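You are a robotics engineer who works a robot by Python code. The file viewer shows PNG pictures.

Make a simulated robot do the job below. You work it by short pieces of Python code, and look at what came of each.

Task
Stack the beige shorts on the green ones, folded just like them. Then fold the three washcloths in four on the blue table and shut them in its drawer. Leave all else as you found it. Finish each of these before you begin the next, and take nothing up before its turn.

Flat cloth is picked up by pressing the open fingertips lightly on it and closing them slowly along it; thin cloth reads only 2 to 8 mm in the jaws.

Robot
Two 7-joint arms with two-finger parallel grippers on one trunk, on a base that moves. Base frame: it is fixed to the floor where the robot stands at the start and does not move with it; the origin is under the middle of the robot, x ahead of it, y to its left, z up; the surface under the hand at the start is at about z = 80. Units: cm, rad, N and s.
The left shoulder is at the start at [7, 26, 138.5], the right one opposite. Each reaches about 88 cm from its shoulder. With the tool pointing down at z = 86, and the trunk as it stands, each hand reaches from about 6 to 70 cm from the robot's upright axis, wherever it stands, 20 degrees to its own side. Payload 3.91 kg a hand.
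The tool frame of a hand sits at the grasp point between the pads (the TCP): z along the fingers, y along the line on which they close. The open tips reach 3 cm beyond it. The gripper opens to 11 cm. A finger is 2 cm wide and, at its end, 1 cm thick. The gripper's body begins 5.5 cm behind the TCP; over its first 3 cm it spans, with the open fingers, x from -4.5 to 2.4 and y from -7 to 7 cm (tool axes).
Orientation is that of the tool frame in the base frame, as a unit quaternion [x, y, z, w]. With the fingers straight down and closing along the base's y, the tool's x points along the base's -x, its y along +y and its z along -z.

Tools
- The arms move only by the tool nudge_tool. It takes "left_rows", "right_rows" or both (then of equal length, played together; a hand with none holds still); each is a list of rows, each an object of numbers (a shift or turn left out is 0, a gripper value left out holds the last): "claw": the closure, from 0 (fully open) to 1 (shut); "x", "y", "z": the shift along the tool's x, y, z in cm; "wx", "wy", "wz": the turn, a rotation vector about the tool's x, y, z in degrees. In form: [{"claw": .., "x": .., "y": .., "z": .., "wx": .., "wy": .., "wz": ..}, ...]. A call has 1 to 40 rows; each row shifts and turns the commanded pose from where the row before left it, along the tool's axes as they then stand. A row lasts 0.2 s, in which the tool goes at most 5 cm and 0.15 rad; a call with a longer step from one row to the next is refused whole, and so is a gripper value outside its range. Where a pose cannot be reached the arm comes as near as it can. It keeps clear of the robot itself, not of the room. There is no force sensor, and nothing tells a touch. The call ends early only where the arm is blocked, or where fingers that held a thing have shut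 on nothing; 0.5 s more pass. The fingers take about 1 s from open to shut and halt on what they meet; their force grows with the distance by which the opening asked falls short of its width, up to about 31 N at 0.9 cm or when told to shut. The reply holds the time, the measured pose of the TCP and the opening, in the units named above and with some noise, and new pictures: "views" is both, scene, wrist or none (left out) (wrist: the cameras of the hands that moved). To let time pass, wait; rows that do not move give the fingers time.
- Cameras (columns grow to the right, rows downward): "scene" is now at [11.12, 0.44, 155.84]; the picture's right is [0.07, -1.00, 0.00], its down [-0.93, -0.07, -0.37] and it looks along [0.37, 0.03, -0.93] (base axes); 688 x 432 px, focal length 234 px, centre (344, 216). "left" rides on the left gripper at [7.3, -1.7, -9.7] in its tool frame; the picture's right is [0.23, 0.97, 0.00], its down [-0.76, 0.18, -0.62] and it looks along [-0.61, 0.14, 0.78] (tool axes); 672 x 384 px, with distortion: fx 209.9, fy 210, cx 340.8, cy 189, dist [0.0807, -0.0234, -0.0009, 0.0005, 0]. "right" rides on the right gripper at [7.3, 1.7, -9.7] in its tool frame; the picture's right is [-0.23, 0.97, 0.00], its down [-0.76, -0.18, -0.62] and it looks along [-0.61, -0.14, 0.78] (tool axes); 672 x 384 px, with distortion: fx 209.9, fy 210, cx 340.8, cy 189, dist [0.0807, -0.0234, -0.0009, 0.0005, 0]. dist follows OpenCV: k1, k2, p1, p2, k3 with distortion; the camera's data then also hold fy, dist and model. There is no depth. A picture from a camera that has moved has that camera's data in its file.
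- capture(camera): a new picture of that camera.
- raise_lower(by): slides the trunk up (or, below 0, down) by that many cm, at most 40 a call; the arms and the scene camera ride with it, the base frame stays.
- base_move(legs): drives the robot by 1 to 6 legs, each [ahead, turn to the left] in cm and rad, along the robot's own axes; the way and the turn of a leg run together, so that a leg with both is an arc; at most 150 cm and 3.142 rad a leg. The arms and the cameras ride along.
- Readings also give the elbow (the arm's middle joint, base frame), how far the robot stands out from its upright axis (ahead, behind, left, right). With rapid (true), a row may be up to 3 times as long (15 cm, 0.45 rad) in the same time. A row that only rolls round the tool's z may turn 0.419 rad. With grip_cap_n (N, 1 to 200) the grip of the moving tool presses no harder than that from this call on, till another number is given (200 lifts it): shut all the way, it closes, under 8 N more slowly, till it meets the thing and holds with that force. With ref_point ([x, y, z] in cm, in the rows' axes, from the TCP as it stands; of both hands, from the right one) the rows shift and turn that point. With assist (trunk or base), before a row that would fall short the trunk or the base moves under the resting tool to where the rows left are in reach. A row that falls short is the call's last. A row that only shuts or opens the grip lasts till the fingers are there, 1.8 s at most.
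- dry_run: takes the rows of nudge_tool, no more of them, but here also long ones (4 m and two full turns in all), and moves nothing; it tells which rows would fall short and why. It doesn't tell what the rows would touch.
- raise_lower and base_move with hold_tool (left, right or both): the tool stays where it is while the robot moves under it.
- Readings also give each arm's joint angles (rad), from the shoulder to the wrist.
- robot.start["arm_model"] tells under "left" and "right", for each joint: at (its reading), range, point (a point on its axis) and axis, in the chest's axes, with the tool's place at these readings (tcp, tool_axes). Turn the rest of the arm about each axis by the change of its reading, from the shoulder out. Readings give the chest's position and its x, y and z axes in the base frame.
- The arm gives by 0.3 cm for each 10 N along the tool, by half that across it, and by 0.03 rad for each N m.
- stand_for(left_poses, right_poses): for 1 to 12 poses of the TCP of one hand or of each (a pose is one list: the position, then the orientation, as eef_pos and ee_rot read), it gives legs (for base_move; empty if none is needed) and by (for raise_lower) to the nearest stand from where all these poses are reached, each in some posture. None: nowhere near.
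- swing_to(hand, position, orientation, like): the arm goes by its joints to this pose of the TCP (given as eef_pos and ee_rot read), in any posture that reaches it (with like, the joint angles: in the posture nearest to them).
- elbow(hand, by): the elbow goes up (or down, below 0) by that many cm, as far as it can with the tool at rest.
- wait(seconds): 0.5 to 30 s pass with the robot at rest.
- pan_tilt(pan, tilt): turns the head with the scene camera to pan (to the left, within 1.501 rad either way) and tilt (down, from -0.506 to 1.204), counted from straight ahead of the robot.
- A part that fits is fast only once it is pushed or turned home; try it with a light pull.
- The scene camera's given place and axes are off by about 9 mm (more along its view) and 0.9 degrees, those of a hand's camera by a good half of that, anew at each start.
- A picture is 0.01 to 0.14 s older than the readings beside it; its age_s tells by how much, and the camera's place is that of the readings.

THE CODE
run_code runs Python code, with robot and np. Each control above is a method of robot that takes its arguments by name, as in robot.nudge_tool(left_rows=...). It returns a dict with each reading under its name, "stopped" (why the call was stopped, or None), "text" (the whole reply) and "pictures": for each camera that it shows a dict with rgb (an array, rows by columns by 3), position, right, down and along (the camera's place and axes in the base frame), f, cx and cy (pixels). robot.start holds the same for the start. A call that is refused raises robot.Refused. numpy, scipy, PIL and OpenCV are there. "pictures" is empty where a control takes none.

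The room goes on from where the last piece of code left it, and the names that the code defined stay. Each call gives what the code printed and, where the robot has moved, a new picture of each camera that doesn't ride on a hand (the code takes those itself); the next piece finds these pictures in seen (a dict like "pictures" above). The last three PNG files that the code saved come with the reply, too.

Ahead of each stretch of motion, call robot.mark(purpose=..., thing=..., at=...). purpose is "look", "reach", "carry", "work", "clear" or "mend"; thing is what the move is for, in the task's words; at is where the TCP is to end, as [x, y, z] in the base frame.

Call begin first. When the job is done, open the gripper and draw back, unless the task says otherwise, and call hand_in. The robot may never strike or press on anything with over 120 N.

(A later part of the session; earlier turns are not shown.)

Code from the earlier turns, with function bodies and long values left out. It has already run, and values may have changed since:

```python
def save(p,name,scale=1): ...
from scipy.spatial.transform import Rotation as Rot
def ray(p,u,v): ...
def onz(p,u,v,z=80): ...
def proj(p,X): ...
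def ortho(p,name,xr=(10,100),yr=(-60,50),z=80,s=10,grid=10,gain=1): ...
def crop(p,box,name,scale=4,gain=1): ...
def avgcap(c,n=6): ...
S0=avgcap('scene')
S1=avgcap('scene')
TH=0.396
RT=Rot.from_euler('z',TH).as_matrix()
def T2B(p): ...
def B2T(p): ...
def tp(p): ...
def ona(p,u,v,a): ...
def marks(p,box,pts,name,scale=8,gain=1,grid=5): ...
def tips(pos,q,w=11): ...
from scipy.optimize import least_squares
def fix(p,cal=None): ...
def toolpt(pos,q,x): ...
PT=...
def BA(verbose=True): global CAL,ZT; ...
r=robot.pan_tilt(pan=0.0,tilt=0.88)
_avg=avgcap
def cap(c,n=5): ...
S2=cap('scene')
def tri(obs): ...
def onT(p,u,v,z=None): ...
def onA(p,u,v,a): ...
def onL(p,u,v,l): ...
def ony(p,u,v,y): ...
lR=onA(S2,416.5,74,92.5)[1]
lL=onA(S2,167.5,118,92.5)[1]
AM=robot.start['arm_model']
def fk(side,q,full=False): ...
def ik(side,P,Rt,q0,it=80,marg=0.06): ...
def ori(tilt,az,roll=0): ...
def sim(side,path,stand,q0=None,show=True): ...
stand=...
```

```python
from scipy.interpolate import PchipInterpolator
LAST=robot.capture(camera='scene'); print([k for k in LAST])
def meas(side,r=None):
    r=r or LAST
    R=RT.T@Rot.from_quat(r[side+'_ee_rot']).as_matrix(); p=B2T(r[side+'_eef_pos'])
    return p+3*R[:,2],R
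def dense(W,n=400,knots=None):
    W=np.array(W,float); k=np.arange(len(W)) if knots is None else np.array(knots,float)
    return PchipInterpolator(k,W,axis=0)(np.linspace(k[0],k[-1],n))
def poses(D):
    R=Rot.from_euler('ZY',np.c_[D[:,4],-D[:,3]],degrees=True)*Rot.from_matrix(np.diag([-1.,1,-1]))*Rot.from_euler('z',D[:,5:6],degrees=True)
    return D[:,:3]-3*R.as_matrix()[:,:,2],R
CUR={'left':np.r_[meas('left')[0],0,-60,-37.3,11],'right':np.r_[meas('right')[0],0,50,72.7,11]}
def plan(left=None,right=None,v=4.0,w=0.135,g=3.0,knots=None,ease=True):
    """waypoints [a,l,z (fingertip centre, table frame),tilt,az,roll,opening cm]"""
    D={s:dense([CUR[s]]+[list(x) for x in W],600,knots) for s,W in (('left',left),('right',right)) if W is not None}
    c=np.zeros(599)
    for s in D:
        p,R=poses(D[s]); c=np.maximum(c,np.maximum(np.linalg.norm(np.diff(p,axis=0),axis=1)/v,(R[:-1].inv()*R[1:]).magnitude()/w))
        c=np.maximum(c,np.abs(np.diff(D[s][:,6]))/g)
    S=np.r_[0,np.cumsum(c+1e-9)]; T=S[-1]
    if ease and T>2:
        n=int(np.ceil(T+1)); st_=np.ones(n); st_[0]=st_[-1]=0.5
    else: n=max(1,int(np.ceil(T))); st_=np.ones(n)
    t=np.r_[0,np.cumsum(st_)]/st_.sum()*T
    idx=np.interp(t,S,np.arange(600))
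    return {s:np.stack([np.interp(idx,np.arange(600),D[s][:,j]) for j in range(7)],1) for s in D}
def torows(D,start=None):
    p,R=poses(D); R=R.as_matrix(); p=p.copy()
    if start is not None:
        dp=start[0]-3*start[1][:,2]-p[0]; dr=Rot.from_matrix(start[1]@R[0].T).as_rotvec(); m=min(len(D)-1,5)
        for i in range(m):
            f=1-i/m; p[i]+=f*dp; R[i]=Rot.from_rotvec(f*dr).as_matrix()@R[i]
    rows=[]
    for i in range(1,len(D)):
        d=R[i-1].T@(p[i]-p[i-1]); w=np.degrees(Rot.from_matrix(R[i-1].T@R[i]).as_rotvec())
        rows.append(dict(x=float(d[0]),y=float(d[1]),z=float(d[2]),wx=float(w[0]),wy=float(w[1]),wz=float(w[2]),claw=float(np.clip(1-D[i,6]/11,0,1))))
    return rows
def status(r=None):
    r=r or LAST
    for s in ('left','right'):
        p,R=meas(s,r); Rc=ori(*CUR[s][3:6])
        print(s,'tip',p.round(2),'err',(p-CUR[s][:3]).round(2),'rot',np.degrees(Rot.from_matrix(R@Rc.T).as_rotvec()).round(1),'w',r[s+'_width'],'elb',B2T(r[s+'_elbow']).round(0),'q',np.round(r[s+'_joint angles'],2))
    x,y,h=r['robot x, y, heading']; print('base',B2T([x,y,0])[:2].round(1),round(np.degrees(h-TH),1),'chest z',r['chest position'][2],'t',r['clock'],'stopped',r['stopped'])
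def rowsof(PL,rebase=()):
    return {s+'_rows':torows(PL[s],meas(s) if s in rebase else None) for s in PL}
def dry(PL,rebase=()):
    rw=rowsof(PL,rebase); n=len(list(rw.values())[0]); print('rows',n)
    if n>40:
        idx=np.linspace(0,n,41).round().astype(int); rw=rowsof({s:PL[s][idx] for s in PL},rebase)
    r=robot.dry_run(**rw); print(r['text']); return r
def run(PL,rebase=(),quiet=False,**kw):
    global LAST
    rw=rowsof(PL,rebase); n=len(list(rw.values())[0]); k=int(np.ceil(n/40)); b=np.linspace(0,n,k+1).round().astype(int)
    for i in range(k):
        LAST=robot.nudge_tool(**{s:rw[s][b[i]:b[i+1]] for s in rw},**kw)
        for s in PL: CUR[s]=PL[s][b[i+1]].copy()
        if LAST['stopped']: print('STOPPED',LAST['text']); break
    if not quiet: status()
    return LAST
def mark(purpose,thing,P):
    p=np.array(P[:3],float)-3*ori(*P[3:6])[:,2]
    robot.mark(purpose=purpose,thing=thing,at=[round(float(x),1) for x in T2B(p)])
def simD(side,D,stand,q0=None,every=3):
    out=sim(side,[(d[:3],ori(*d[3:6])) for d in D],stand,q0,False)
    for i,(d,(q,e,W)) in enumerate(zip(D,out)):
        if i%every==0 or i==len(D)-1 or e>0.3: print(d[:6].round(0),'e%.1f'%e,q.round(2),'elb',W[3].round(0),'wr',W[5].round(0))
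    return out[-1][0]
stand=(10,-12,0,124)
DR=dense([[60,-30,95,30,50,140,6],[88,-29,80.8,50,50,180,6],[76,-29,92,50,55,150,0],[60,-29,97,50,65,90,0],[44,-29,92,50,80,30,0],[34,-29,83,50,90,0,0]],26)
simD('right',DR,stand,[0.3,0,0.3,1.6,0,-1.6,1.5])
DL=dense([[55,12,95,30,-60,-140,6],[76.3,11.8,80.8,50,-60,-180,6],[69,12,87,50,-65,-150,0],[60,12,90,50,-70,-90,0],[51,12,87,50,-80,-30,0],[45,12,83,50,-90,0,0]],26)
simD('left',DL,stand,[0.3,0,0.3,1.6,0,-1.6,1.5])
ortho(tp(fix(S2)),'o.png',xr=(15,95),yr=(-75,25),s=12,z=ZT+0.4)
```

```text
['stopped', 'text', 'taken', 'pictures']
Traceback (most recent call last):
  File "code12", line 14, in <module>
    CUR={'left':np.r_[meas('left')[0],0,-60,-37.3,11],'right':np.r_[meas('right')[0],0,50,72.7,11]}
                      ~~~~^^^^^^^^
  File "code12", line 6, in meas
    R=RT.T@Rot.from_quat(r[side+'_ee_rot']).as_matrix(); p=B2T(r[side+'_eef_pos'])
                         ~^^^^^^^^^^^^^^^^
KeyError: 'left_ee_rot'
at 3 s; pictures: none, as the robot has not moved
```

```python
LAST=r if 'left_ee_rot' in r else robot.start
CUR={'left':np.r_[meas('left')[0],0,-60,-37.3,11],'right':np.r_[meas('right')[0],0,50,72.7,11]}
def plan(left=None,right=None,v=4.0,w=0.135,g=3.0,knots=None,ease=True):
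    """waypoints [a,l,z (fingertip centre, table frame),tilt,az,roll,opening cm]"""
    D={s:dense([CUR[s]]+[list(x) for x in W],600,knots) for s,W in (('left',left),('right',right)) if W is not None}
    c=np.zeros(599)
    for s in D:
        p,R=poses(D[s]); c=np.maximum(c,np.maximum(np.linalg.norm(np.diff(p,axis=0),axis=1)/v,(R[:-1].inv()*R[1:]).magnitude()/w))
        c=np.maximum(c,np.abs(np.diff(D[s][:,6]))/g)
    S=np.r_[0,np.cumsum(c+1e-9)]; T=S[-1]
    if ease and T>2:
        n=int(np.ceil(T+1)); st_=np.ones(n); st_[0]=st_[-1]=0.5
    else: n=max(1,int(np.ceil(T))); st_=np.ones(n)
    t=np.r_[0,np.cumsum(st_)]/st_.sum()*T
    idx=np.interp(t,S,np.arange(600))
    return {s:np.stack([np.interp(idx,np.arange(600),D[s][:,j]) for j in range(7)],1) for s in D}
def torows(D,start=None):
    p,R=poses(D); R=R.as_matrix(); p=p.copy()
    if start is not None:
        dp=start[0]-3*start[1][:,2]-p[0]; dr=Rot.from_matrix(start[1]@R[0].T).as_rotvec(); m=min(len(D)-1,5)
        for i in range(m):
            f=1-i/m; p[i]+=f*dp; R[i]=Rot.from_rotvec(f*dr).as_matrix()@R[i]
    rows=[]
    for i in range(1,len(D)):
        d=R[i-1].T@(p[i]-p[i-1]); w=np.degrees(Rot.from_matrix(R[i-1].T@R[i]).as_rotvec())
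        rows.append(dict(x=float(d[0]),y=float(d[1]),z=float(d[2]),wx=float(w[0]),wy=float(w[1]),wz=float(w[2]),claw=float(np.clip(1-D[i,6]/11,0,1))))
    return rows
def status(r=None):
    r=r or LAST
    for s in ('left','right'):
        p,R=meas(s,r); Rc=ori(*CUR[s][3:6])
        print(s,'tip',p.round(2),'err',(p-CUR[s][:3]).round(2),'rot',np.degrees(Rot.from_matrix(R@Rc.T).as_rotvec()).round(1),'w',r[s+'_width'],'elb',B2T(r[s+'_elbow']).round(0),'q',np.round(r[s+'_joint angles'],2))
    x,y,h=r['robot x, y, heading']; print('base',B2T([x,y,0])[:2].round(1),round(np.degrees(h-TH),1),'chest z',r['chest position'][2],'t',r['clock'],'stopped',r['stopped'])
def rowsof(PL,rebase=()):
    return {s+'_rows':torows(PL[s],meas(s) if s in rebase else None) for s in PL}
def dry(PL,rebase=()):
    rw=rowsof(PL,rebase); n=len(list(rw.values())[0]); print('rows',n)
    if n>40:
        idx=np.linspace(0,n,41).round().astype(int); rw=rowsof({s:PL[s][idx] for s in PL},rebase)
    r=robot.dry_run(**rw); print(r['text']); return r
def run(PL,rebase=(),quiet=False,**kw):
    global LAST
    rw=rowsof(PL,rebase); n=len(list(rw.values())[0]); k=int(np.ceil(n/40)); b=np.linspace(0,n,k+1).round().astype(int)
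    for i in range(k):
        LAST=robot.nudge_tool(**{s:rw[s][b[i]:b[i+1]] for s in rw},**kw)
        for s in PL: CUR[s]=PL[s][b[i+1]].copy()
        if LAST['stopped']: print('STOPPED',LAST['text']); break
    if not quiet: status()
    return LAST
def mark(purpose,thing,P):
    p=np.array(P[:3],float)-3*ori(*P[3:6])[:,2]
    robot.mark(purpose=purpose,thing=thing,at=[round(float(x),1) for x in T2B(p)])
def simD(side,D,stand,q0=None,every=3):
    out=sim(side,[(d[:3],ori(*d[3:6])) for d in D],stand,q0,False)
    for i,(d,(q,e,W)) in enumerate(zip(D,out)):
        if i%every==0 or i==len(D)-1 or e>0.3: print(d[:6].round(0),'e%.1f'%e,q.round(2),'elb',W[3].round(0),'wr',W[5].round(0))
    return out[-1][0]
status()
stand=(10,-12,0,124)
DR=dense([[60,-30,95,30,50,140,6],[88,-29,80.8,50,50,180,6],[76,-29,92,50,55,150,0],[60,-29,97,50,65,90,0],[44,-29,92,50,80,30,0],[34,-29,83,50,90,0,0]],26)
simD('right',DR,stand,[0.3,0,0.3,1.6,0,-1.6,1.5])
DL=dense([[55,12,95,30,-60,-140,6],[76.3,11.8,80.8,50,-60,-180,6],[69,12,87,50,-65,-150,0],[60,12,90,50,-70,-90,0],[51,12,87,50,-80,-30,0],[45,12,83,50,-90,0,0]],26)
simD('left',DL,stand,[0.3,0,0.3,1.6,0,-1.6,1.5])
ortho(tp(fix(S2)),'o.png',xr=(15,95),yr=(-75,25),s=12,z=ZT+0.4)
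```

```text
left tip [52.31  6.57 81.8 ] err [0. 0. 0.] rot [0.  0.1 0. ] w 11.0 elb [ 24.  18. 101.] q [ 0.12 -0.    0.01  1.63 -0.01 -1.75  0.  ]
right tip [ 36.8  -27.11  89.31] err [0. 0. 0.] rot [0. 0. 0.] w 11.0 elb [  7. -27. 102.] q [ 0.19 -0.08 -0.38  1.77  0.   -1.97  0.38]
base [0.2 0.2] -22.7 chest z 138.53 t 2.7 stopped None
[ 60. -30.  95.  30.  50. 140.] e5.1 [ 0.25 -0.34  0.15  2.25  0.12 -1.95  1.35] elb [ 29. -26.  90.] wr [ 50. -36. 110.]
[ 83. -29.  83.  46.  50. 173.] e0.0 [ 1.17 -0.34  1.35  0.92  1.08 -1.12  0.3 ] elb [ 51. -28. 110.] wr [ 73. -41.  99.]
[ 87. -29.  82.  50.  50. 178.] e0.0 [ 1.2  -0.19  1.52  0.57  0.78 -0.96  0.59] elb [ 52. -34. 110.] wr [ 76. -42.  96.]
[ 79. -29.  90.  50.  54. 158.] e0.0 [ 0.89 -0.29  0.56  1.21  1.41 -1.78  0.17] elb [ 47. -29. 103.] wr [ 69. -43. 104.]
[ 73. -29.  93.  50.  57. 141.] e1.2 [ 0.65 -0.34  0.41  1.68  0.8  -1.95  0.53] elb [ 41. -27.  97.] wr [ 64. -42. 107.]
[ 70. -29.  95.  50.  58. 129.] e3.2 [ 0.56 -0.34  0.31  1.84  0.78 -1.95  0.41] elb [ 38. -26.  95.] wr [ 60. -41. 108.]
[ 67. -29.  96.  50.  60. 116.] e4.9 [ 0.46 -0.34  0.22  2.    0.75 -1.95  0.25] elb [ 35. -26.  93.] wr [ 56. -40. 109.]
[ 63. -29.  97.  50.  63. 103.] e6.4 [ 0.36 -0.34  0.15  2.14  0.73 -1.95  0.07] elb [ 32. -26.  92.] wr [ 53. -39. 109.]
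[ 60. -29.  97.  50.  65.  90.] e7.6 [ 0.26 -0.34  0.09  2.26  0.72 -1.95 -0.13] elb [ 29. -26.  90.] wr [ 49. -38. 109.]
[ 57. -29.  97.  50.  68.  77.] e7.7 [ 0.29  0.25 -0.59  2.45  1.41 -1.95 -0.17] elb [ 30. -46.  89.] wr [ 44. -38. 110.]
[ 53. -29.  96.  50.  71.  64.] e8.2 [ 0.23  0.23 -0.58  2.45  1.41 -1.95 -0.49] elb [ 28. -45.  88.] wr [ 43. -38. 108.]
[ 50. -29.  95.  50.  74.  51.] e9.0 [ 0.15  0.21 -0.57  2.45  1.41 -1.95 -0.82] elb [ 25. -44.  87.] wr [ 42. -38. 106.]
[ 47. -29.  93.  50.  77.  39.] e9.7 [ 0.07  0.19 -0.56  2.45  1.41 -1.95 -1.12] elb [ 22. -44.  87.] wr [ 40. -37. 104.]
[ 44. -29.  92.  50.  80.  30.] e10.2 [-0.    0.18 -0.54  2.45  1.41 -1.95 -1.39] elb [ 20. -43.  86.] wr [ 39. -37. 103.]
[ 42. -29.  91.  50.  82.  22.] e10.4 [-0.07  0.16 -0.53  2.45  1.41 -1.95 -1.61] elb [ 17. -43.  86.] wr [ 37. -37. 101.]
[ 39. -29.  89.  50.  85.  15.] e10.3 [-0.15  0.15 -0.51  2.45  1.41 -1.95 -1.83] elb [ 14. -42.  86.] wr [ 36. -37. 100.]
[ 37. -29.  87.  50.  87.   9.] e9.9 [-0.22  0.14 -0.5   2.45  1.41 -1.95 -2.02] elb [ 11. -42.  87.] wr [ 34. -38.  99.]
[ 36. -29.  85.  50.  88.   4.] e9.3 [-0.28  0.13 -0.48  2.45  1.41 -1.95 -2.19] elb [  9. -42.  87.] wr [ 32. -38.  98.]
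[ 34. -29.  83.  50.  90.   0.] e8.5 [-0.34  0.12 -0.46  2.45  1.41 -1.95 -2.33] elb [  7. -41.  88.] wr [ 31. -38.  97.]
[  55.   12.   95.   30.  -60. -140.] e7.4 [ 0.39  0.58 -0.83  2.45  1.41 -1.95  1.21] elb [31. 33. 94.] wr [ 44.  17. 110.]
[  62.   12.   90.   36.  -60. -154.] e5.3 [ 0.35 -0.34  0.42  2.06  0.31 -1.95  1.04] elb [32.  3. 91.] wr [ 53.  19. 106.]
[  68.   12.   86.   41.  -60. -165.] e1.9 [ 0.55 -0.34  0.65  1.74  0.34 -1.95  1.05] elb [38.  3. 94.] wr [ 60.  23. 102.]
[  72.   12.   83.   46.  -60. -173.] e0.0 [ 0.69 -0.31  0.81  1.48  0.41 -1.89  1.02] elb [42.  5. 97.] wr [64. 26. 99.]
[  76.   12.   81.   50.  -60. -178.] e0.0 [ 0.81 -0.28  0.98  1.24  0.44 -1.76  0.97] elb [ 45.   6. 100.] wr [67. 26. 95.]
[  71.   12.   86.   50.  -64. -158.] e1.4 [ 0.73 -0.34  0.93  1.53  0.26 -1.95  0.78] elb [43.  4. 98.] wr [ 64.  26. 100.]
[  69.   12.   87.   50.  -65. -150.] e3.1 [ 0.67 -0.34  0.81  1.6   0.4  -1.95  0.57] elb [41.  3. 97.] wr [ 62.  26. 100.]
[  67.   12.   88.   50.  -66. -141.] e4.5 [ 0.61 -0.34  0.71  1.68  0.5  -1.95  0.37] elb [40.  3. 95.] wr [ 61.  25. 101.]
[  66.   12.   89.   50.  -67. -129.] e5.8 [ 0.53 -0.34  0.61  1.78  0.58 -1.95  0.16] elb [38.  3. 94.] wr [ 58.  23. 102.]
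[  64.   12.   89.   50.  -68. -116.] e6.9 [ 0.46 -0.34  0.53  1.88  0.62 -1.95 -0.05] elb [35.  3. 93.] wr [ 56.  22. 102.]
[  62.   12.   90.   50.  -69. -103.] e7.9 [ 0.39 -0.34  0.46  1.97  0.65 -1.95 -0.27] elb [33.  3. 92.] wr [ 54.  21. 103.]
[ 60.  12.  90.  50. -70. -90.] e8.6 [ 0.33 -0.34  0.41  2.05  0.67 -1.95 -0.49] elb [31.  3. 91.] wr [ 52.  21. 103.]
[ 58.  12.  90.  50. -72. -77.] e9.3 [ 0.26 -0.34  0.37  2.11  0.69 -1.95 -0.72] elb [29.  2. 90.] wr [ 50.  20. 103.]
[ 56.  12.  89.  50. -74. -64.] e9.9 [ 0.2  -0.34  0.34  2.17  0.64 -1.95 -0.91] elb [27.  2. 89.] wr [ 47.  20. 102.]
[ 54.  12.  89.  50. -76. -51.] e10.5 [ 0.14 -0.34  0.31  2.22  0.56 -1.95 -1.09] elb [25.  2. 89.] wr [ 45.  20. 101.]
[ 53.  12.  88.  50. -78. -39.] e11.0 [ 0.09 -0.34  0.31  2.22  0.86 -1.95 -1.63] elb [23.  2. 88.] wr [ 45.  18. 102.]
[ 51.  12.  87.  50. -80. -30.] e11.3 [ 0.05 -0.34  0.3   2.24  0.87 -1.95 -1.85] elb [21.  2. 88.] wr [ 44.  18. 101.]
[ 50.  12.  86.  50. -82. -22.] e11.6 [ 0.01 -0.34  0.29  2.26  0.86 -1.95 -2.  ] elb [20.  2. 88.] wr [ 43.  18. 101.]
[ 48.  12.  86.  50. -84. -15.] e11.8 [-0.03 -0.34  0.28  2.26  0.87 -1.95 -2.18] elb [19.  2. 88.] wr [ 42.  18. 100.]
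[ 47.  12.  85.  50. -86.  -9.] e12.0 [-0.06 -0.34  0.28  2.27  0.86 -1.95 -2.32] elb [18.  2. 88.] wr [41. 18. 99.]
[ 46.  12.  84.  50. -88.  -4.] e12.1 [-0.09 -0.34  0.28  2.26  0.85 -1.95 -2.46] elb [17.  2. 88.] wr [40. 18. 99.]
[ 45.  12.  83.  50. -90.   0.] e12.1 [-0.11 -0.34  0.29  2.25  0.85 -1.95 -2.57] elb [16.  2. 88.] wr [40. 18. 98.]
at 3 s; pictures: o.png
```

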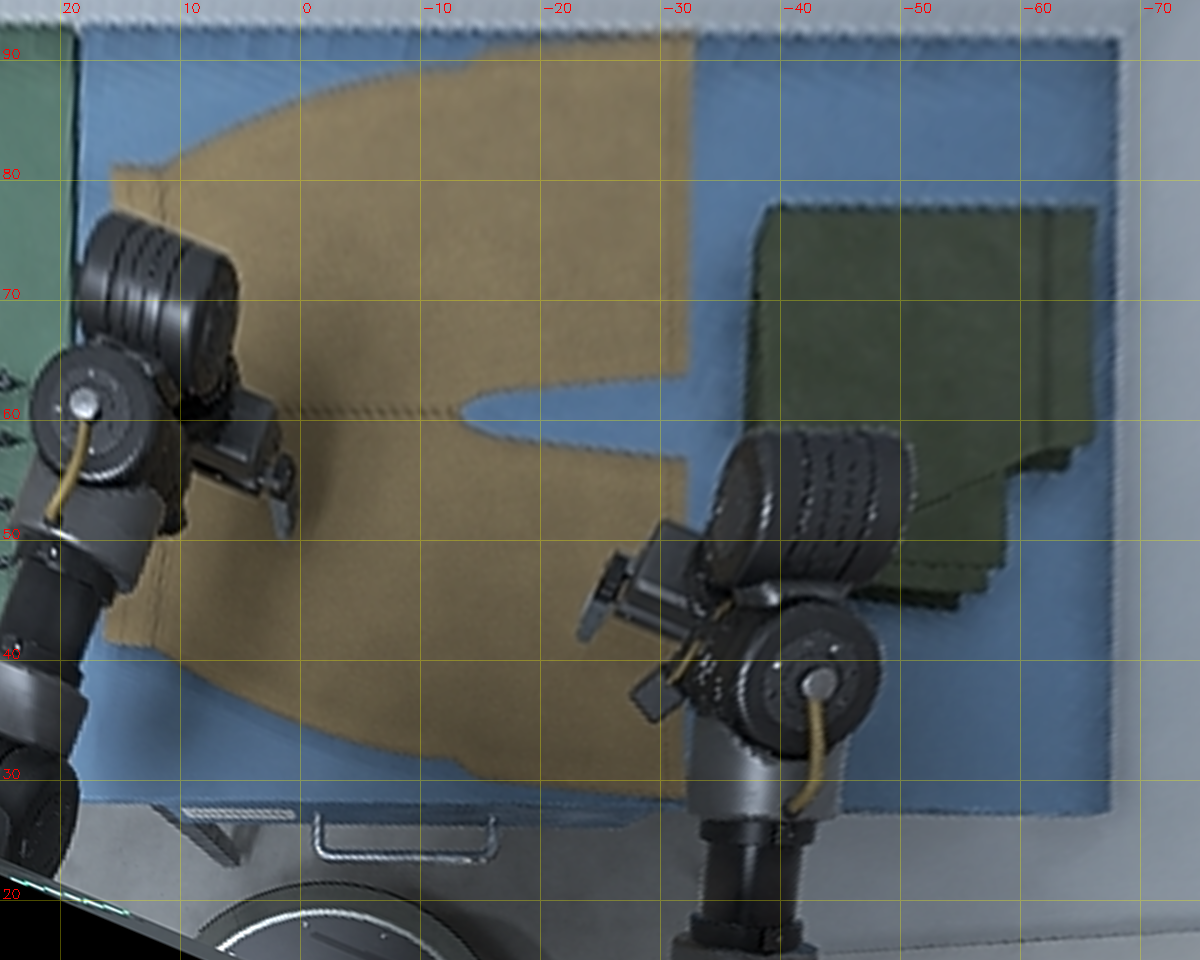

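```python
def rodr(a,t):
    K=np.array([[0,-a[2],a[1]],[a[2],0,-a[0]],[-a[1],a[0],0]])
    return np.eye(3)+np.sin(t)[:,None,None]*K+(1-np.cos(t))[:,None,None]*(K@K)
def fkb(side,Q):
    m=AM[side]; N=len(Q); R=np.tile(np.eye(3),(N,1,1)); t=np.zeros((N,3)); pts=[]; axs=[]
    for i in range(7):
        a=np.array(m['axis'][i]); a=a/np.linalg.norm(a); p=np.array(m['point'][i])
        pts.append(R@p+t); axs.append(R@a); Ri=rodr(a,Q[:,i]-m['at'][i])
        t=t+np.einsum('nij,nj->ni',R,p-Ri@p); R=R@Ri
    return R@np.array(m['tcp'])+t,R@np.array(m['tool_axes']).T,np.stack(pts,1),np.stack(axs,1)
RNG=np.random.default_rng(0)
def ikall(side,d,stand,N=80,marg=0.04,it=50):
    Rb=Rot.from_euler('z',stand[2],degrees=True).as_matrix(); o=np.array([stand[0],stand[1],stand[3]])
    R=ori(*d[3:6]); P=Rb.T@(np.array(d[:3])-3*R[:,2]-o); Rt=Rb.T@R
    rg=np.array(AM[side]['range']); lo=rg[:,0]+marg; hi=rg[:,1]-marg
    Q=RNG.uniform([-0.8,-0.3,-1.5,0.3,-1.3,-1.9,-2.8],[1.6,1.6,1.5,2.3,1.3,0.5,2.8],(N,7))
    for k in range(it):
        p,Rr,pts,axs=fkb(side,Q)
        e=np.c_[P-p,20*Rot.from_matrix(Rt@Rr.transpose(0,2,1)).as_rotvec()]
        J=np.concatenate([np.cross(axs,p[:,None]-pts),20*axs],2).transpose(0,2,1)
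        free=np.ones((N,7))
        for _ in range(2):
            Jf=J*free[:,None]; dq=np.einsum('nji,nj->ni',Jf,np.linalg.solve(Jf@Jf.transpose(0,2,1)+3*np.eye(6),e[...,None])[...,0])
            free=free*~(((Q<=lo)&(dq<0))|((Q>=hi)&(dq>0)))
        dq*=np.minimum(1,0.4/(np.abs(dq).max(1)+1e-9))[:,None]; Q=np.clip(Q+dq,lo,hi)
    en=np.linalg.norm(e,axis=1); ok=en<0.2
    return Q[ok],(pts@Rb.T+o)[ok],en.min()
def report(side,Ds,stand):
    for d in Ds:
        Q,W,e=ikall(side,d,stand)
        if len(Q)==0: print(np.round(d[:6]),'NONE %.1f'%e); continue
        rg=np.array(AM[side]['range']); mg=np.minimum(Q-rg[:,0],rg[:,1]-Q).min(1); i=mg.argmax(); j=W[:,3,2].argmin()
        print(np.round(d[:6]),len(Q),'best m%.2f'%mg[i],Q[i].round(2),'elb',W[i,3].round(0),'| lowest elb',W[j,3].round(0))
WR=[[88,-29,80.8,50,50,180,6],[76,-29,92,50,55,150,0],[60,-29,97,50,65,90,0],[44,-29,92,50,80,30,0],[34,-29,83,50,90,0,0]]
WL=[[76.3,11.8,80.8,50,-60,-180,6],[69,12,87,50,-65,-150,0],[60,12,90,50,-70,-90,0],[51,12,87,50,-80,-30,0],[45,12,83,50,-90,0,0]]
for stand in [(10,-12,0,124),(10,-12,0,132),(10,-12,0,140)]:
    print(stand); report('right',WR,stand); report('left',WL,stand)
```

```text
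(10, -12, 0, 124)
[ 88. -29.  81.  50.  50. 180.] 74 best m0.63 [ 1.24  0.33 -1.92  0.67 -0.17  0.43 -1.75] elb [ 51. -48. 111.] | lowest elb [ 48. -37. 102.]
[ 76 -29  92  50  55 150] 61 best m0.69 [ 1.36  0.77 -1.68  1.58 -0.45  0.02 -2.31] elb [ 46. -62. 118.] | lowest elb [ 44. -30.  99.]
[ 60 -29  97  50  65  90] 22 best m0.13 [ 0.67  0.79 -0.47  2.12 -1.3  -0.17  2.87] elb [ 36. -64. 104.] | lowest elb [ 37. -62. 102.]
[ 44 -29  92  50  80  30] 25 best m0.10 [ 1.38  1.19 -2.    2.42 -0.35 -0.14  1.57] elb [ 33. -72. 120.] | lowest elb [ 26. -65.  98.]
[ 34 -29  83  50  90   0] 36 best m0.16 [ 0.86  1.2  -1.83  2.35 -0.31 -0.15  0.6 ] elb [ 29. -72. 112.] | lowest elb [ 15. -62.  95.]
[  76.   12.   81.   50.  -60. -180.] 63 best m0.84 [ 1.1   0.74 -1.55  1.2  -0.46  0.31 -2.17] elb [ 44.  37. 110.] | lowest elb [42. 28. 99.]
[  69   12   87   50  -65 -150] 32 best m0.45 [ 1.3   0.94 -1.8   1.61 -0.36  0.24 -2.55] elb [ 41.  43. 117.] | lowest elb [ 37.  38. 102.]
[ 60  12  90  50 -70 -90] 27 best m0.49 [ 0.69  1.04 -0.83  1.9  -0.9   0.09  2.51] elb [ 32.  46. 109.] | lowest elb [ 32.  39. 100.]
[ 51  12  87  50 -80 -30] 25 best m0.48 [ 0.39  1.08 -0.62  2.03 -0.98  0.13  1.29] elb [ 27.  46. 107.] | lowest elb [26. 41. 99.]
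[ 45  12  83  50 -90   0] 39 best m0.50 [ 0.32  1.1  -0.7   2.02 -0.97  0.19  0.55] elb [ 25.  47. 107.] | lowest elb [23. 42. 99.]
(10, -12, 0, 132)
[ 88. -29.  81.  50.  50. 180.] NONE 1.8
[ 76 -29  92  50  55 150] 76 best m0.61 [ 1.33  0.68 -1.95  1.44 -0.17  0.08 -2.31] elb [ 47. -60. 124.] | lowest elb [ 41. -44. 103.]
[ 60 -29  97  50  65  90] 20 best m0.38 [ 0.55  0.82 -0.62  1.99 -1.04 -0.21  2.62] elb [ 33. -64. 110.] | lowest elb [ 33. -58. 104.]
[ 44 -29  92  50  80  30] 30 best m0.29 [ 0.09  0.85 -0.37  2.23 -1.13 -0.15  1.31] elb [ 22. -66. 107.] | lowest elb [ 21. -61. 102.]
[ 34 -29  83  50  90   0] 37 best m0.42 [-0.12  0.89 -0.56  2.1  -0.92 -0.12  0.34] elb [ 17. -67. 107.] | lowest elb [ 12. -58. 100.]
[  76.   12.   81.   50.  -60. -180.] 74 best m0.83 [ 1.04  0.6  -1.73  0.93 -0.23  0.46 -2.14] elb [ 45.  33. 115.] | lowest elb [ 43.  17. 104.]
[  69   12   87   50  -65 -150] 77 best m0.48 [ 1.28  0.82 -2.08  1.44 -0.05  0.31 -2.52] elb [ 43.  40. 123.] | lowest elb [ 41.   8. 103.]
[ 60  12  90  50 -70 -90] 29 best m0.66 [ 0.58  0.97 -0.89  1.74 -0.8   0.09  2.32] elb [ 32.  44. 113.] | lowest elb [ 30.  35. 103.]
[ 51  12  87  50 -80 -30] 34 best m0.67 [ 0.42  1.04 -0.89  1.84 -0.78  0.15  1.11] elb [ 27.  45. 114.] | lowest elb [ 24.  38. 103.]
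[ 45  12  83  50 -90   0] 39 best m0.71 [ 0.43  1.06 -1.06  1.8  -0.75  0.22  0.39] elb [ 27.  46. 114.] | lowest elb [ 22.  38. 103.]
(10, -12, 0, 140)
[ 88. -29.  81.  50.  50. 180.] NONE 5.5
[ 76 -29  92  50  55 150] 74 best m0.31 [ 0.56  0.18  0.08  0.99 -1.16 -0.59  2.67] elb [ 39. -45. 110.] | lowest elb [ 40. -40. 110.]
[ 60 -29  97  50  65  90] 31 best m0.61 [ 0.48  0.8  -0.77  1.82 -0.82 -0.17  2.39] elb [ 32. -64. 116.] | lowest elb [ 29. -53. 107.]
[ 44 -29  92  50  80  30] 39 best m0.52 [ 0.05  0.82 -0.54  1.99 -0.94 -0.14  1.02] elb [ 21. -65. 113.] | lowest elb [ 18. -56. 107.]
[ 34 -29  83  50  90   0] 53 best m0.70 [-0.04  0.85 -0.8   1.82 -0.74 -0.03  0.14] elb [ 18. -65. 113.] | lowest elb [ 11. -54. 106.]
[  76.   12.   81.   50.  -60. -180.] 75 best m0.16 [ 0.87  0.26 -1.86  0.19 -0.    0.84 -2.04] elb [ 45.  21. 115.] | lowest elb [ 45.  21. 115.]
[  69   12   87   50  -65 -150] 70 best m0.36 [ 1.04  0.72 -1.92  1.17 -0.06  0.4  -2.64] elb [ 43.  37. 124.] | lowest elb [ 38.  22. 110.]
[ 60  12  90  50 -70 -90] 28 best m0.82 [ 0.59  0.9  -1.09  1.52 -0.63  0.18  2.19] elb [ 33.  42. 119.] | lowest elb [ 29.  31. 108.]
[ 51  12  87  50 -80 -30] 35 best m0.90 [ 0.55  0.98 -1.27  1.61 -0.53  0.25  1.01] elb [ 30.  44. 120.] | lowest elb [ 24.  34. 108.]
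[ 45  12  83  50 -90   0] 51 best m0.97 [ 0.58  0.96 -1.46  1.55 -0.49  0.34  0.33] elb [ 31.  43. 120.] | lowest elb [ 23.  34. 108.]
at 3 s; pictures: none, as the robot has not moved
```

```python
def basepose(r=None):
    r=r or LAST; x,y,h=r['robot x, y, heading']; c=B2T(r['chest position']); ax=B2T(np.array(r['chest axes'])[0])
    return np.array([c[0],c[1],np.degrees(np.arctan2(ax[1],ax[0])),c[2]])
def rel(P,b=None):
    b=basepose() if b is None else b; P=np.array(P,float); h=np.radians(b[2])
    return np.r_[b[0]+P[0]*np.cos(h)-P[1]*np.sin(h),b[1]+P[0]*np.sin(h)+P[1]*np.cos(h),P[2],P[3],P[4]+b[2],P[5],P[6]]
def resync(sides=('left','right'),dh=0):
    for s in sides:
        p,R=meas(s); x0=CUR[s][3:6]+np.array([0,dh,0])
        f=lambda x: np.r_[np.degrees(Rot.from_matrix(ori(*x)@R.T).as_rotvec()),0.02*(x-x0)]
        CUR[s]=np.r_[p,least_squares(f,x0).x,CUR[s][6]]
def drive(legs,hold=None):
    global LAST
    b0=basepose(); LAST=robot.base_move(legs=legs,**({'hold_tool':hold} if hold else {})); b1=basepose()
    for s in ('left','right'):
        if hold not in (s,'both'): resync((s,),b1[2]-b0[2])
    status(); return LAST
def trunk(by,hold=None):
    global LAST
    z0=LAST['chest position'][2]; LAST=robot.raise_lower(by=by,**({'hold_tool':hold} if hold else {}))
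    for s in ('left','right'):
        if hold not in (s,'both'): CUR[s][2]+=LAST['chest position'][2]-z0
    status(); return LAST
print(basepose())
tL=rel([52,22,104,45,-20,-110,7]); tR=rel([50,-13,104,45,25,110,7])
mL=(CUR['left']+tL)/2; mL[2]=96; mL[4]=-45; mL[5]=-55; mR=(CUR['right']+tR)/2; mR[2]=98; mR[4]=5;mR[5]=60
CUR['left'][4:6]=[-45,-22.3]; CUR['right'][4:6]=[5,27.7]
PL=plan(left=[mL,tL],right=[mR,tR]); dry(PL)
```

```text
[ 2.23095358e-02  1.51149309e-03 -2.26891287e+01  1.38530000e+02]
rows 15
every row is in reach
at 3 s; pictures: scene
```

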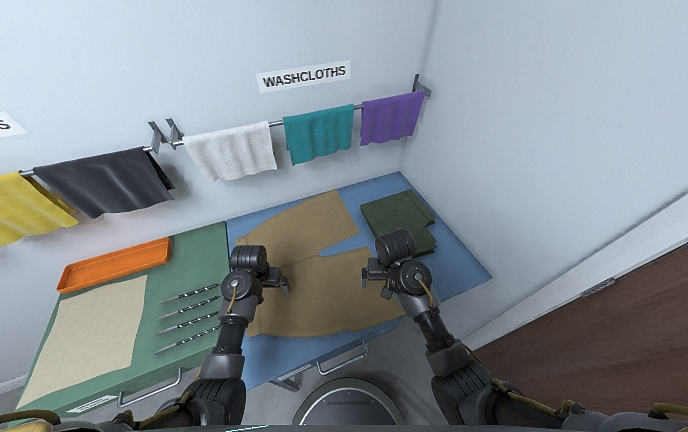

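```python
mark('reach','beige shorts',tR)
run(PL)
```

```text
left tip [ 56.51   0.23 103.99] err [ 0.03 -0.01 -0.01] rot [-0.2 -0.   0.1] w 7.0 elb [ 22.  12. 102.] q [ 0.15 -0.16 -0.04  2.24  0.88 -1.69  0.73]
right tip [ 41.14 -31.3  103.97] err [-0.   -0.02 -0.03] rot [0.1 0.1 0.1] w 7.0 elb [  4. -23. 102.] q [ 0.06 -0.15 -0.28  2.27  0.63 -1.6   1.1 ]
base [0.2 0.2] -22.7 chest z 138.56 t 6.9 stopped None
at 7 s; pictures: scene
```

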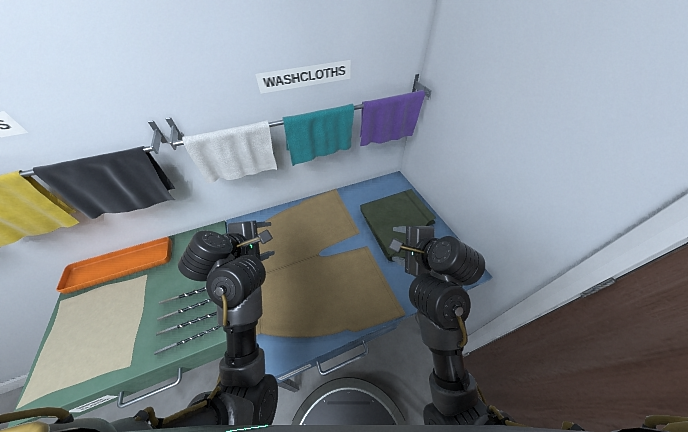

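```python
S3=cap('scene'); L3=cap('left'); R3=cap('right'); ST3=LAST
mark('reach','beige shorts',[88,-29,80.8,55,45,170,7])
drive([[0,-0.44],[13.3,0]])
S4=cap('scene'); L4=cap('left'); R4=cap('right'); ST4=LAST
save(R3,'a.png',2); save(R4,'b.png',2); save(L4,'c.png',2)
```

```text
left tip [ 59.86 -33.96 103.91] err [0. 0. 0.] rot [ 0. -0. -0.] w 7.0 elb [ 35.  -7. 102.] q [ 0.15 -0.12 -0.09  2.24  0.95 -1.7   0.72]
right tip [ 32.41 -55.81 103.91] err [0. 0. 0.] rot [ 0. -0.  0.] w 7.0 elb [  1. -34. 101.] q [ 0.08 -0.09 -0.35  2.27  0.73 -1.6   1.09]
base [ 8.8 -9.7] -48.3 chest z 138.51 t 11.3 stopped None
at 11 s; pictures: scene, a.png, b.png, c.png
```

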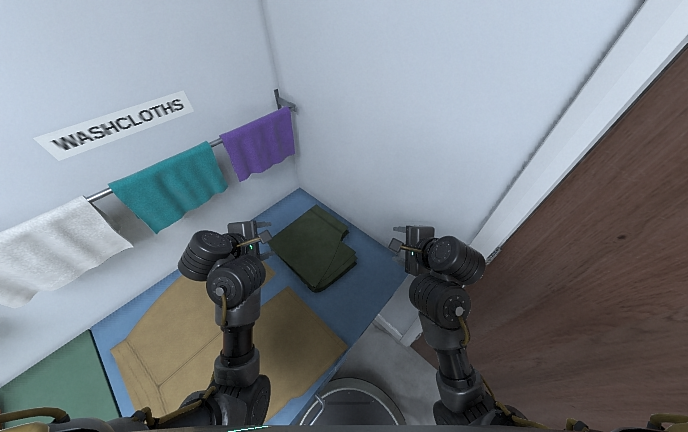

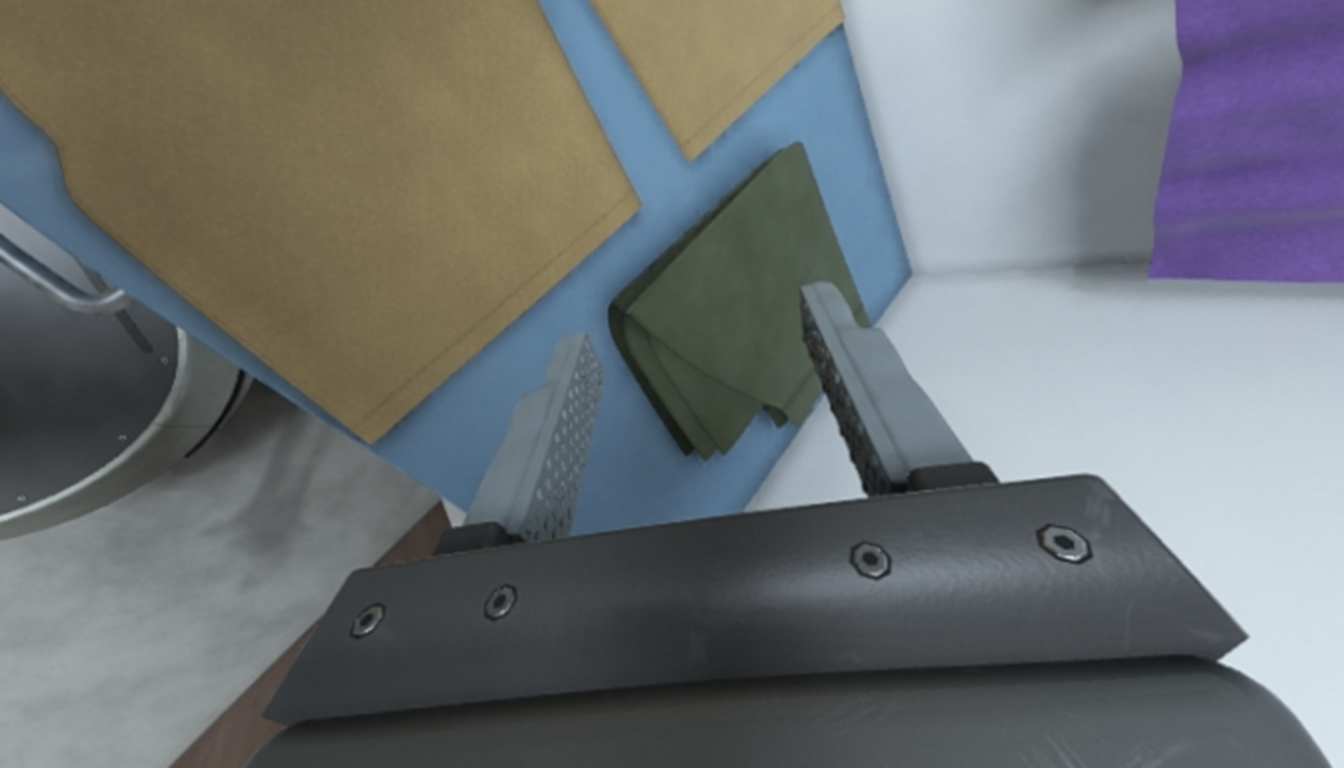

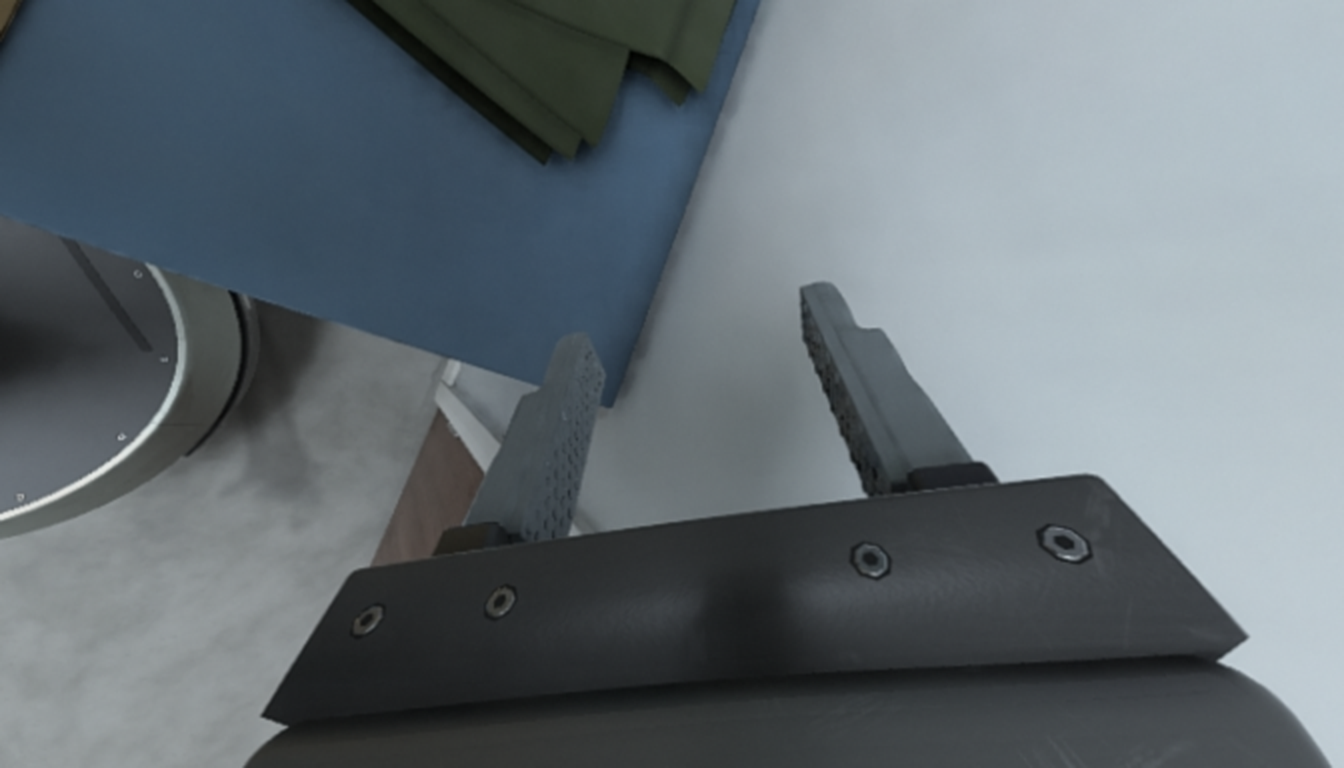

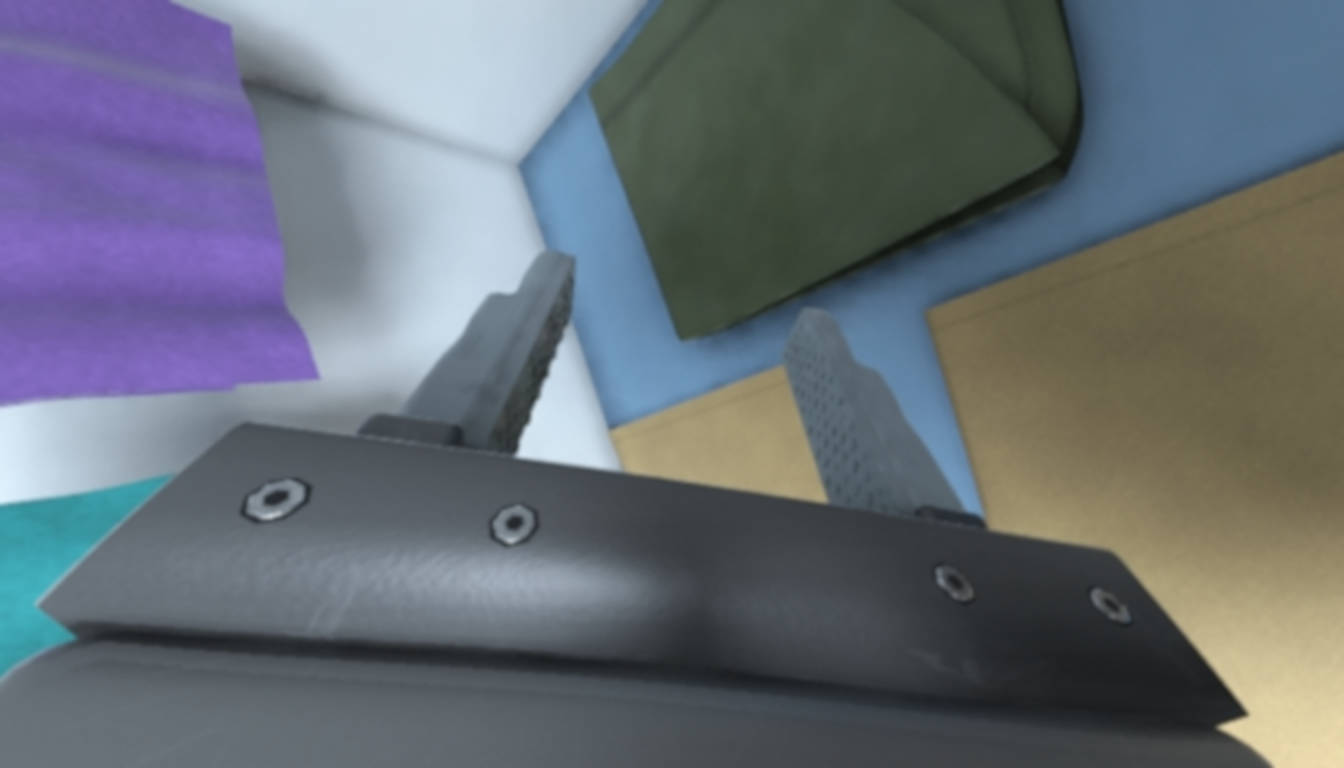

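```python
marks(S4,(260,180,370,300),[],'a.png',9,2.0)
marks(R3,(290,55,470,245),[],'b.png',6,1.8)
marks(R4,(160,0,390,100),[],'c.png',6,2.2)
```

```text
at 11 s; pictures: a.png, b.png, c.png
```

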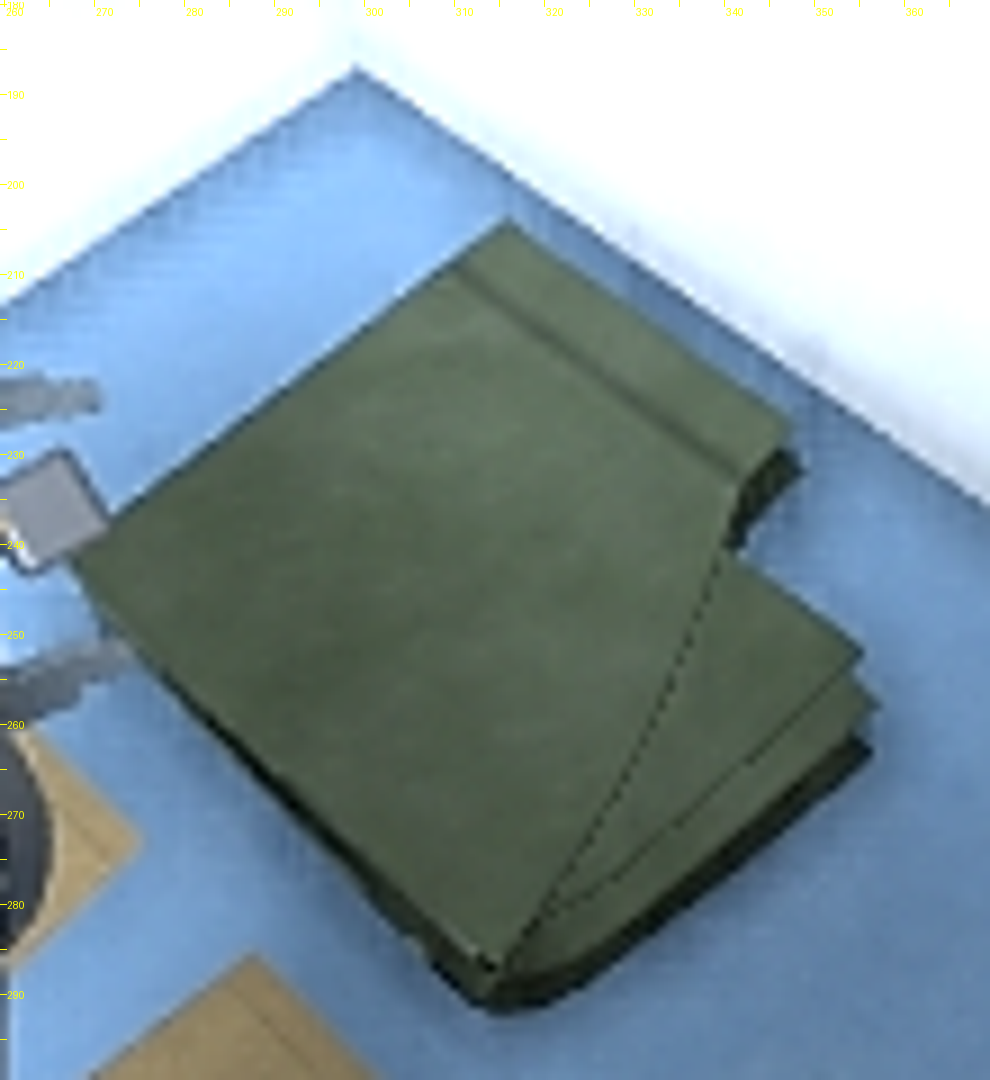

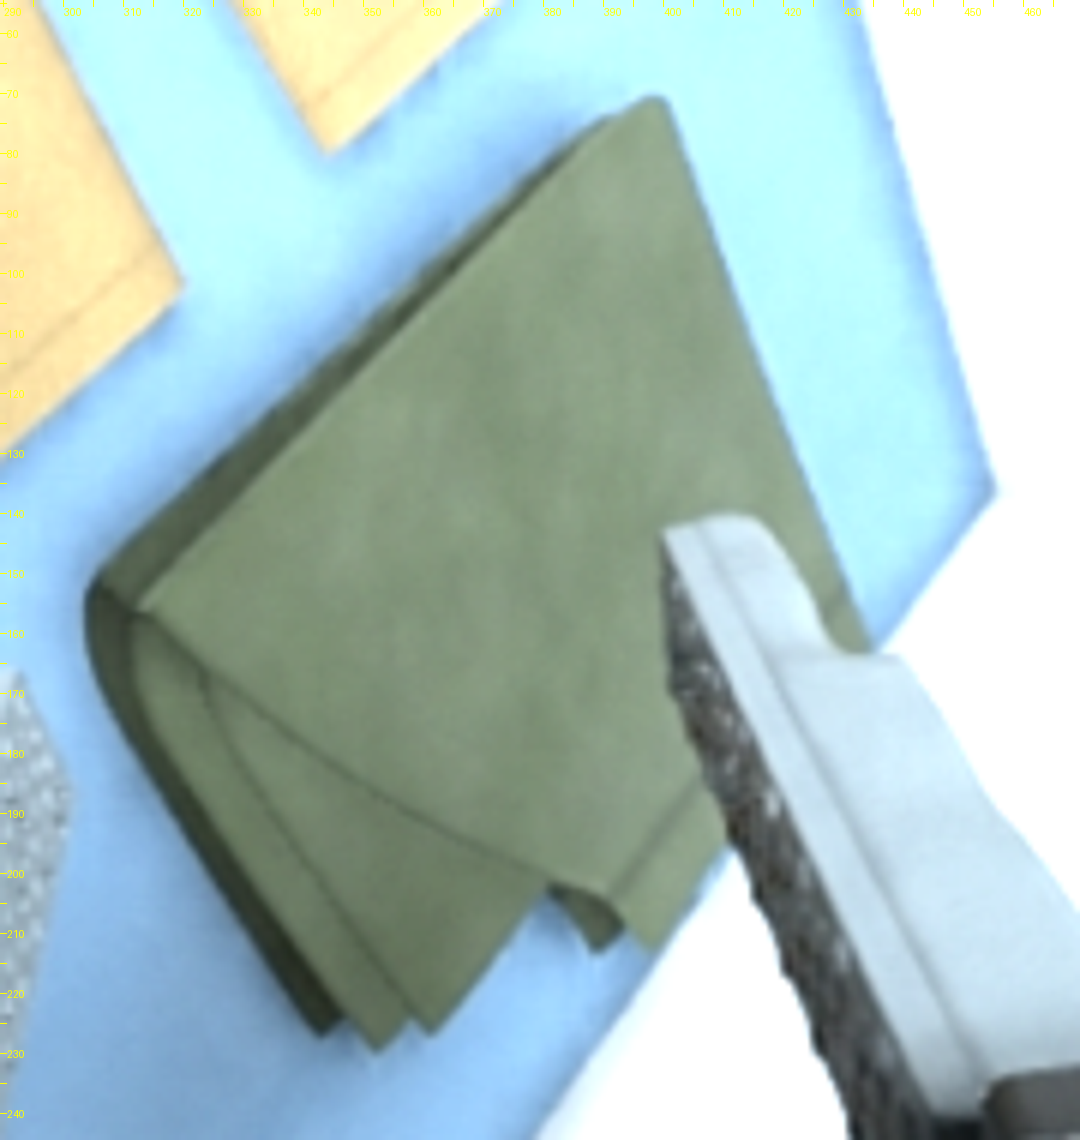

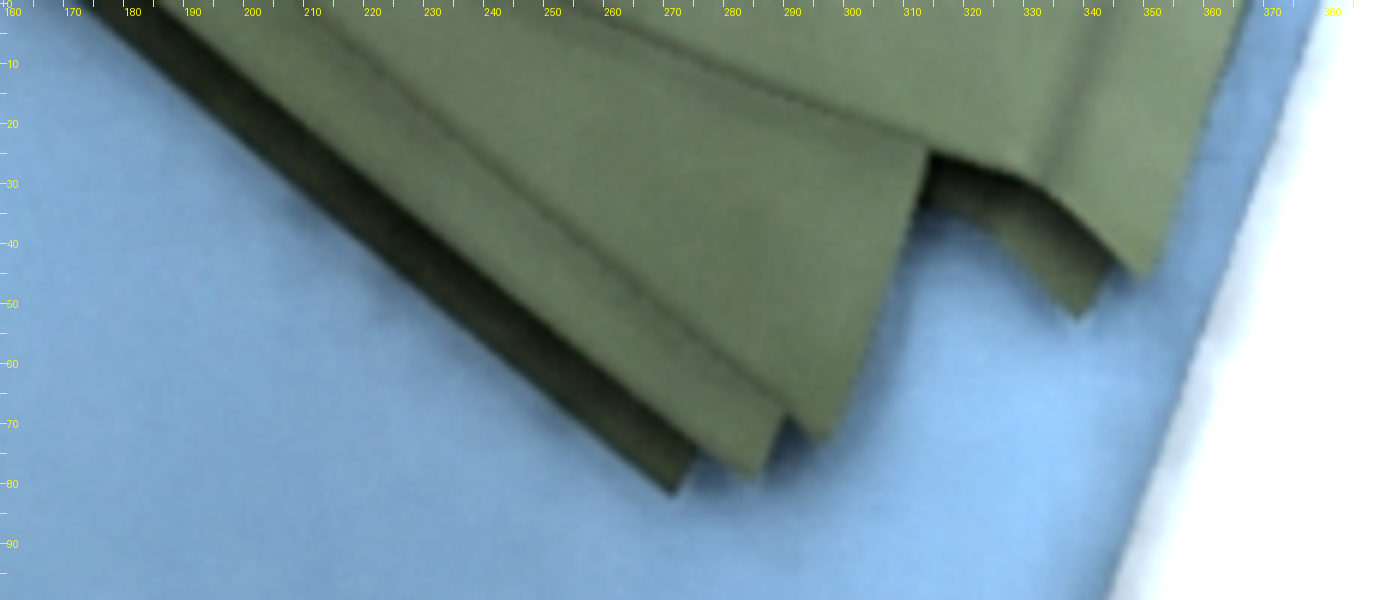

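```python
PT['tBR'][1].extend([(S4,299,187),(R3,455.5,136.5),(L4,259.5,82)])
PT['hni'][1].extend([(S4,287.7,285.5),(R3,320.5,101.5),(L4,463,157)])
PT['hfi']=(0.4,[(S4,275,273),(R3,344.5,80.5),(S1,441.5,330)])
PT['hfo'][1].extend([(R3,422,10),(L4,305.5,215)])
PT['hno'][1].extend([(R3,185.5,222)])
PT['tFR'][1].extend([(R4,305,203.5)])
PT['g_wfar']=(None,[(S4,316,203.5),(L4,294.5,46),(S1,519,301)])
PT['g_wnear']=(None,[(S4,347.5,226.5),(R3,397.5,213),(R4,350.3,46.5)])
PT['g_w2']=(None,[(S4,349,232),(R3,389,213.5),(R4,339.5,53)])
PT['g_h2']=(None,[(S4,355.5,252),(R3,361,227),(R4,297,73.5)])
PT['g_h1']=(None,[(S4,357.5,258),(R3,352.3,230),(R4,285.5,80)])
PT['g_h0']=(None,[(S4,356.5,263),(R3,343,227.5),(R4,271.5,82.5)])
PT['g_ffar']=(None,[(R3,398.5,70.5),(L4,341,170),(S1,449,298)])
PT['g_fnear']=(None,[(R3,312,157),(S4,314.5,287),(L4,529,77)])
s=BA()
ortho(tp(fix(S4)),'o.png',xr=(15,95),yr=(-75,25),s=12,z=ZT+0.4)
ortho(tp(fix(L3)),'o2.png',xr=(15,95),yr=(-75,25),s=12,z=ZT+0.4)
```

```text
scene [-0.26 -0.48  0.49] [ 0.66 -0.54  0.5 ]
left [-0.14  0.07  1.29] [-0.2  -0.03 -0.25]
right [-0.36 -0.66  0.33] [-0.56 -0.17  0.16]
ZT 79.55846591865168 0.20567716243523493 cost 21.646506682685928 91 max 3.230885562980561
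hno [ 28.43 -31.95  79.92]
hni [ 56.81 -31.99  79.94]
crotch [ 60.71 -13.16  79.87]
tFR [ 27.67 -67.51  79.59]
tBR [ 92.2  -68.33  79.58]
hfo [ 92.3  -32.63  79.99]
d4 [62.88 22.82 80.22]
d3 [58.17 22.79 80.15]
d2 [52.67 22.73 80.35]
hfi [ 63.83 -32.11  79.99]
g_wfar [ 76.11 -64.71  81.93]
g_wnear [ 57.07 -64.27  81.77]
g_w2 [ 55.51 -63.24  80.56]
g_h2 [ 46.96 -57.16  81.72]
g_h1 [ 45.04 -55.93  81.39]
g_h0 [ 44.21 -54.59  79.97]
g_ffar [ 75.65 -37.84  82.46]
g_fnear [ 48.28 -37.34  81.97]
at 11 s; pictures: o.png, o2.png
```

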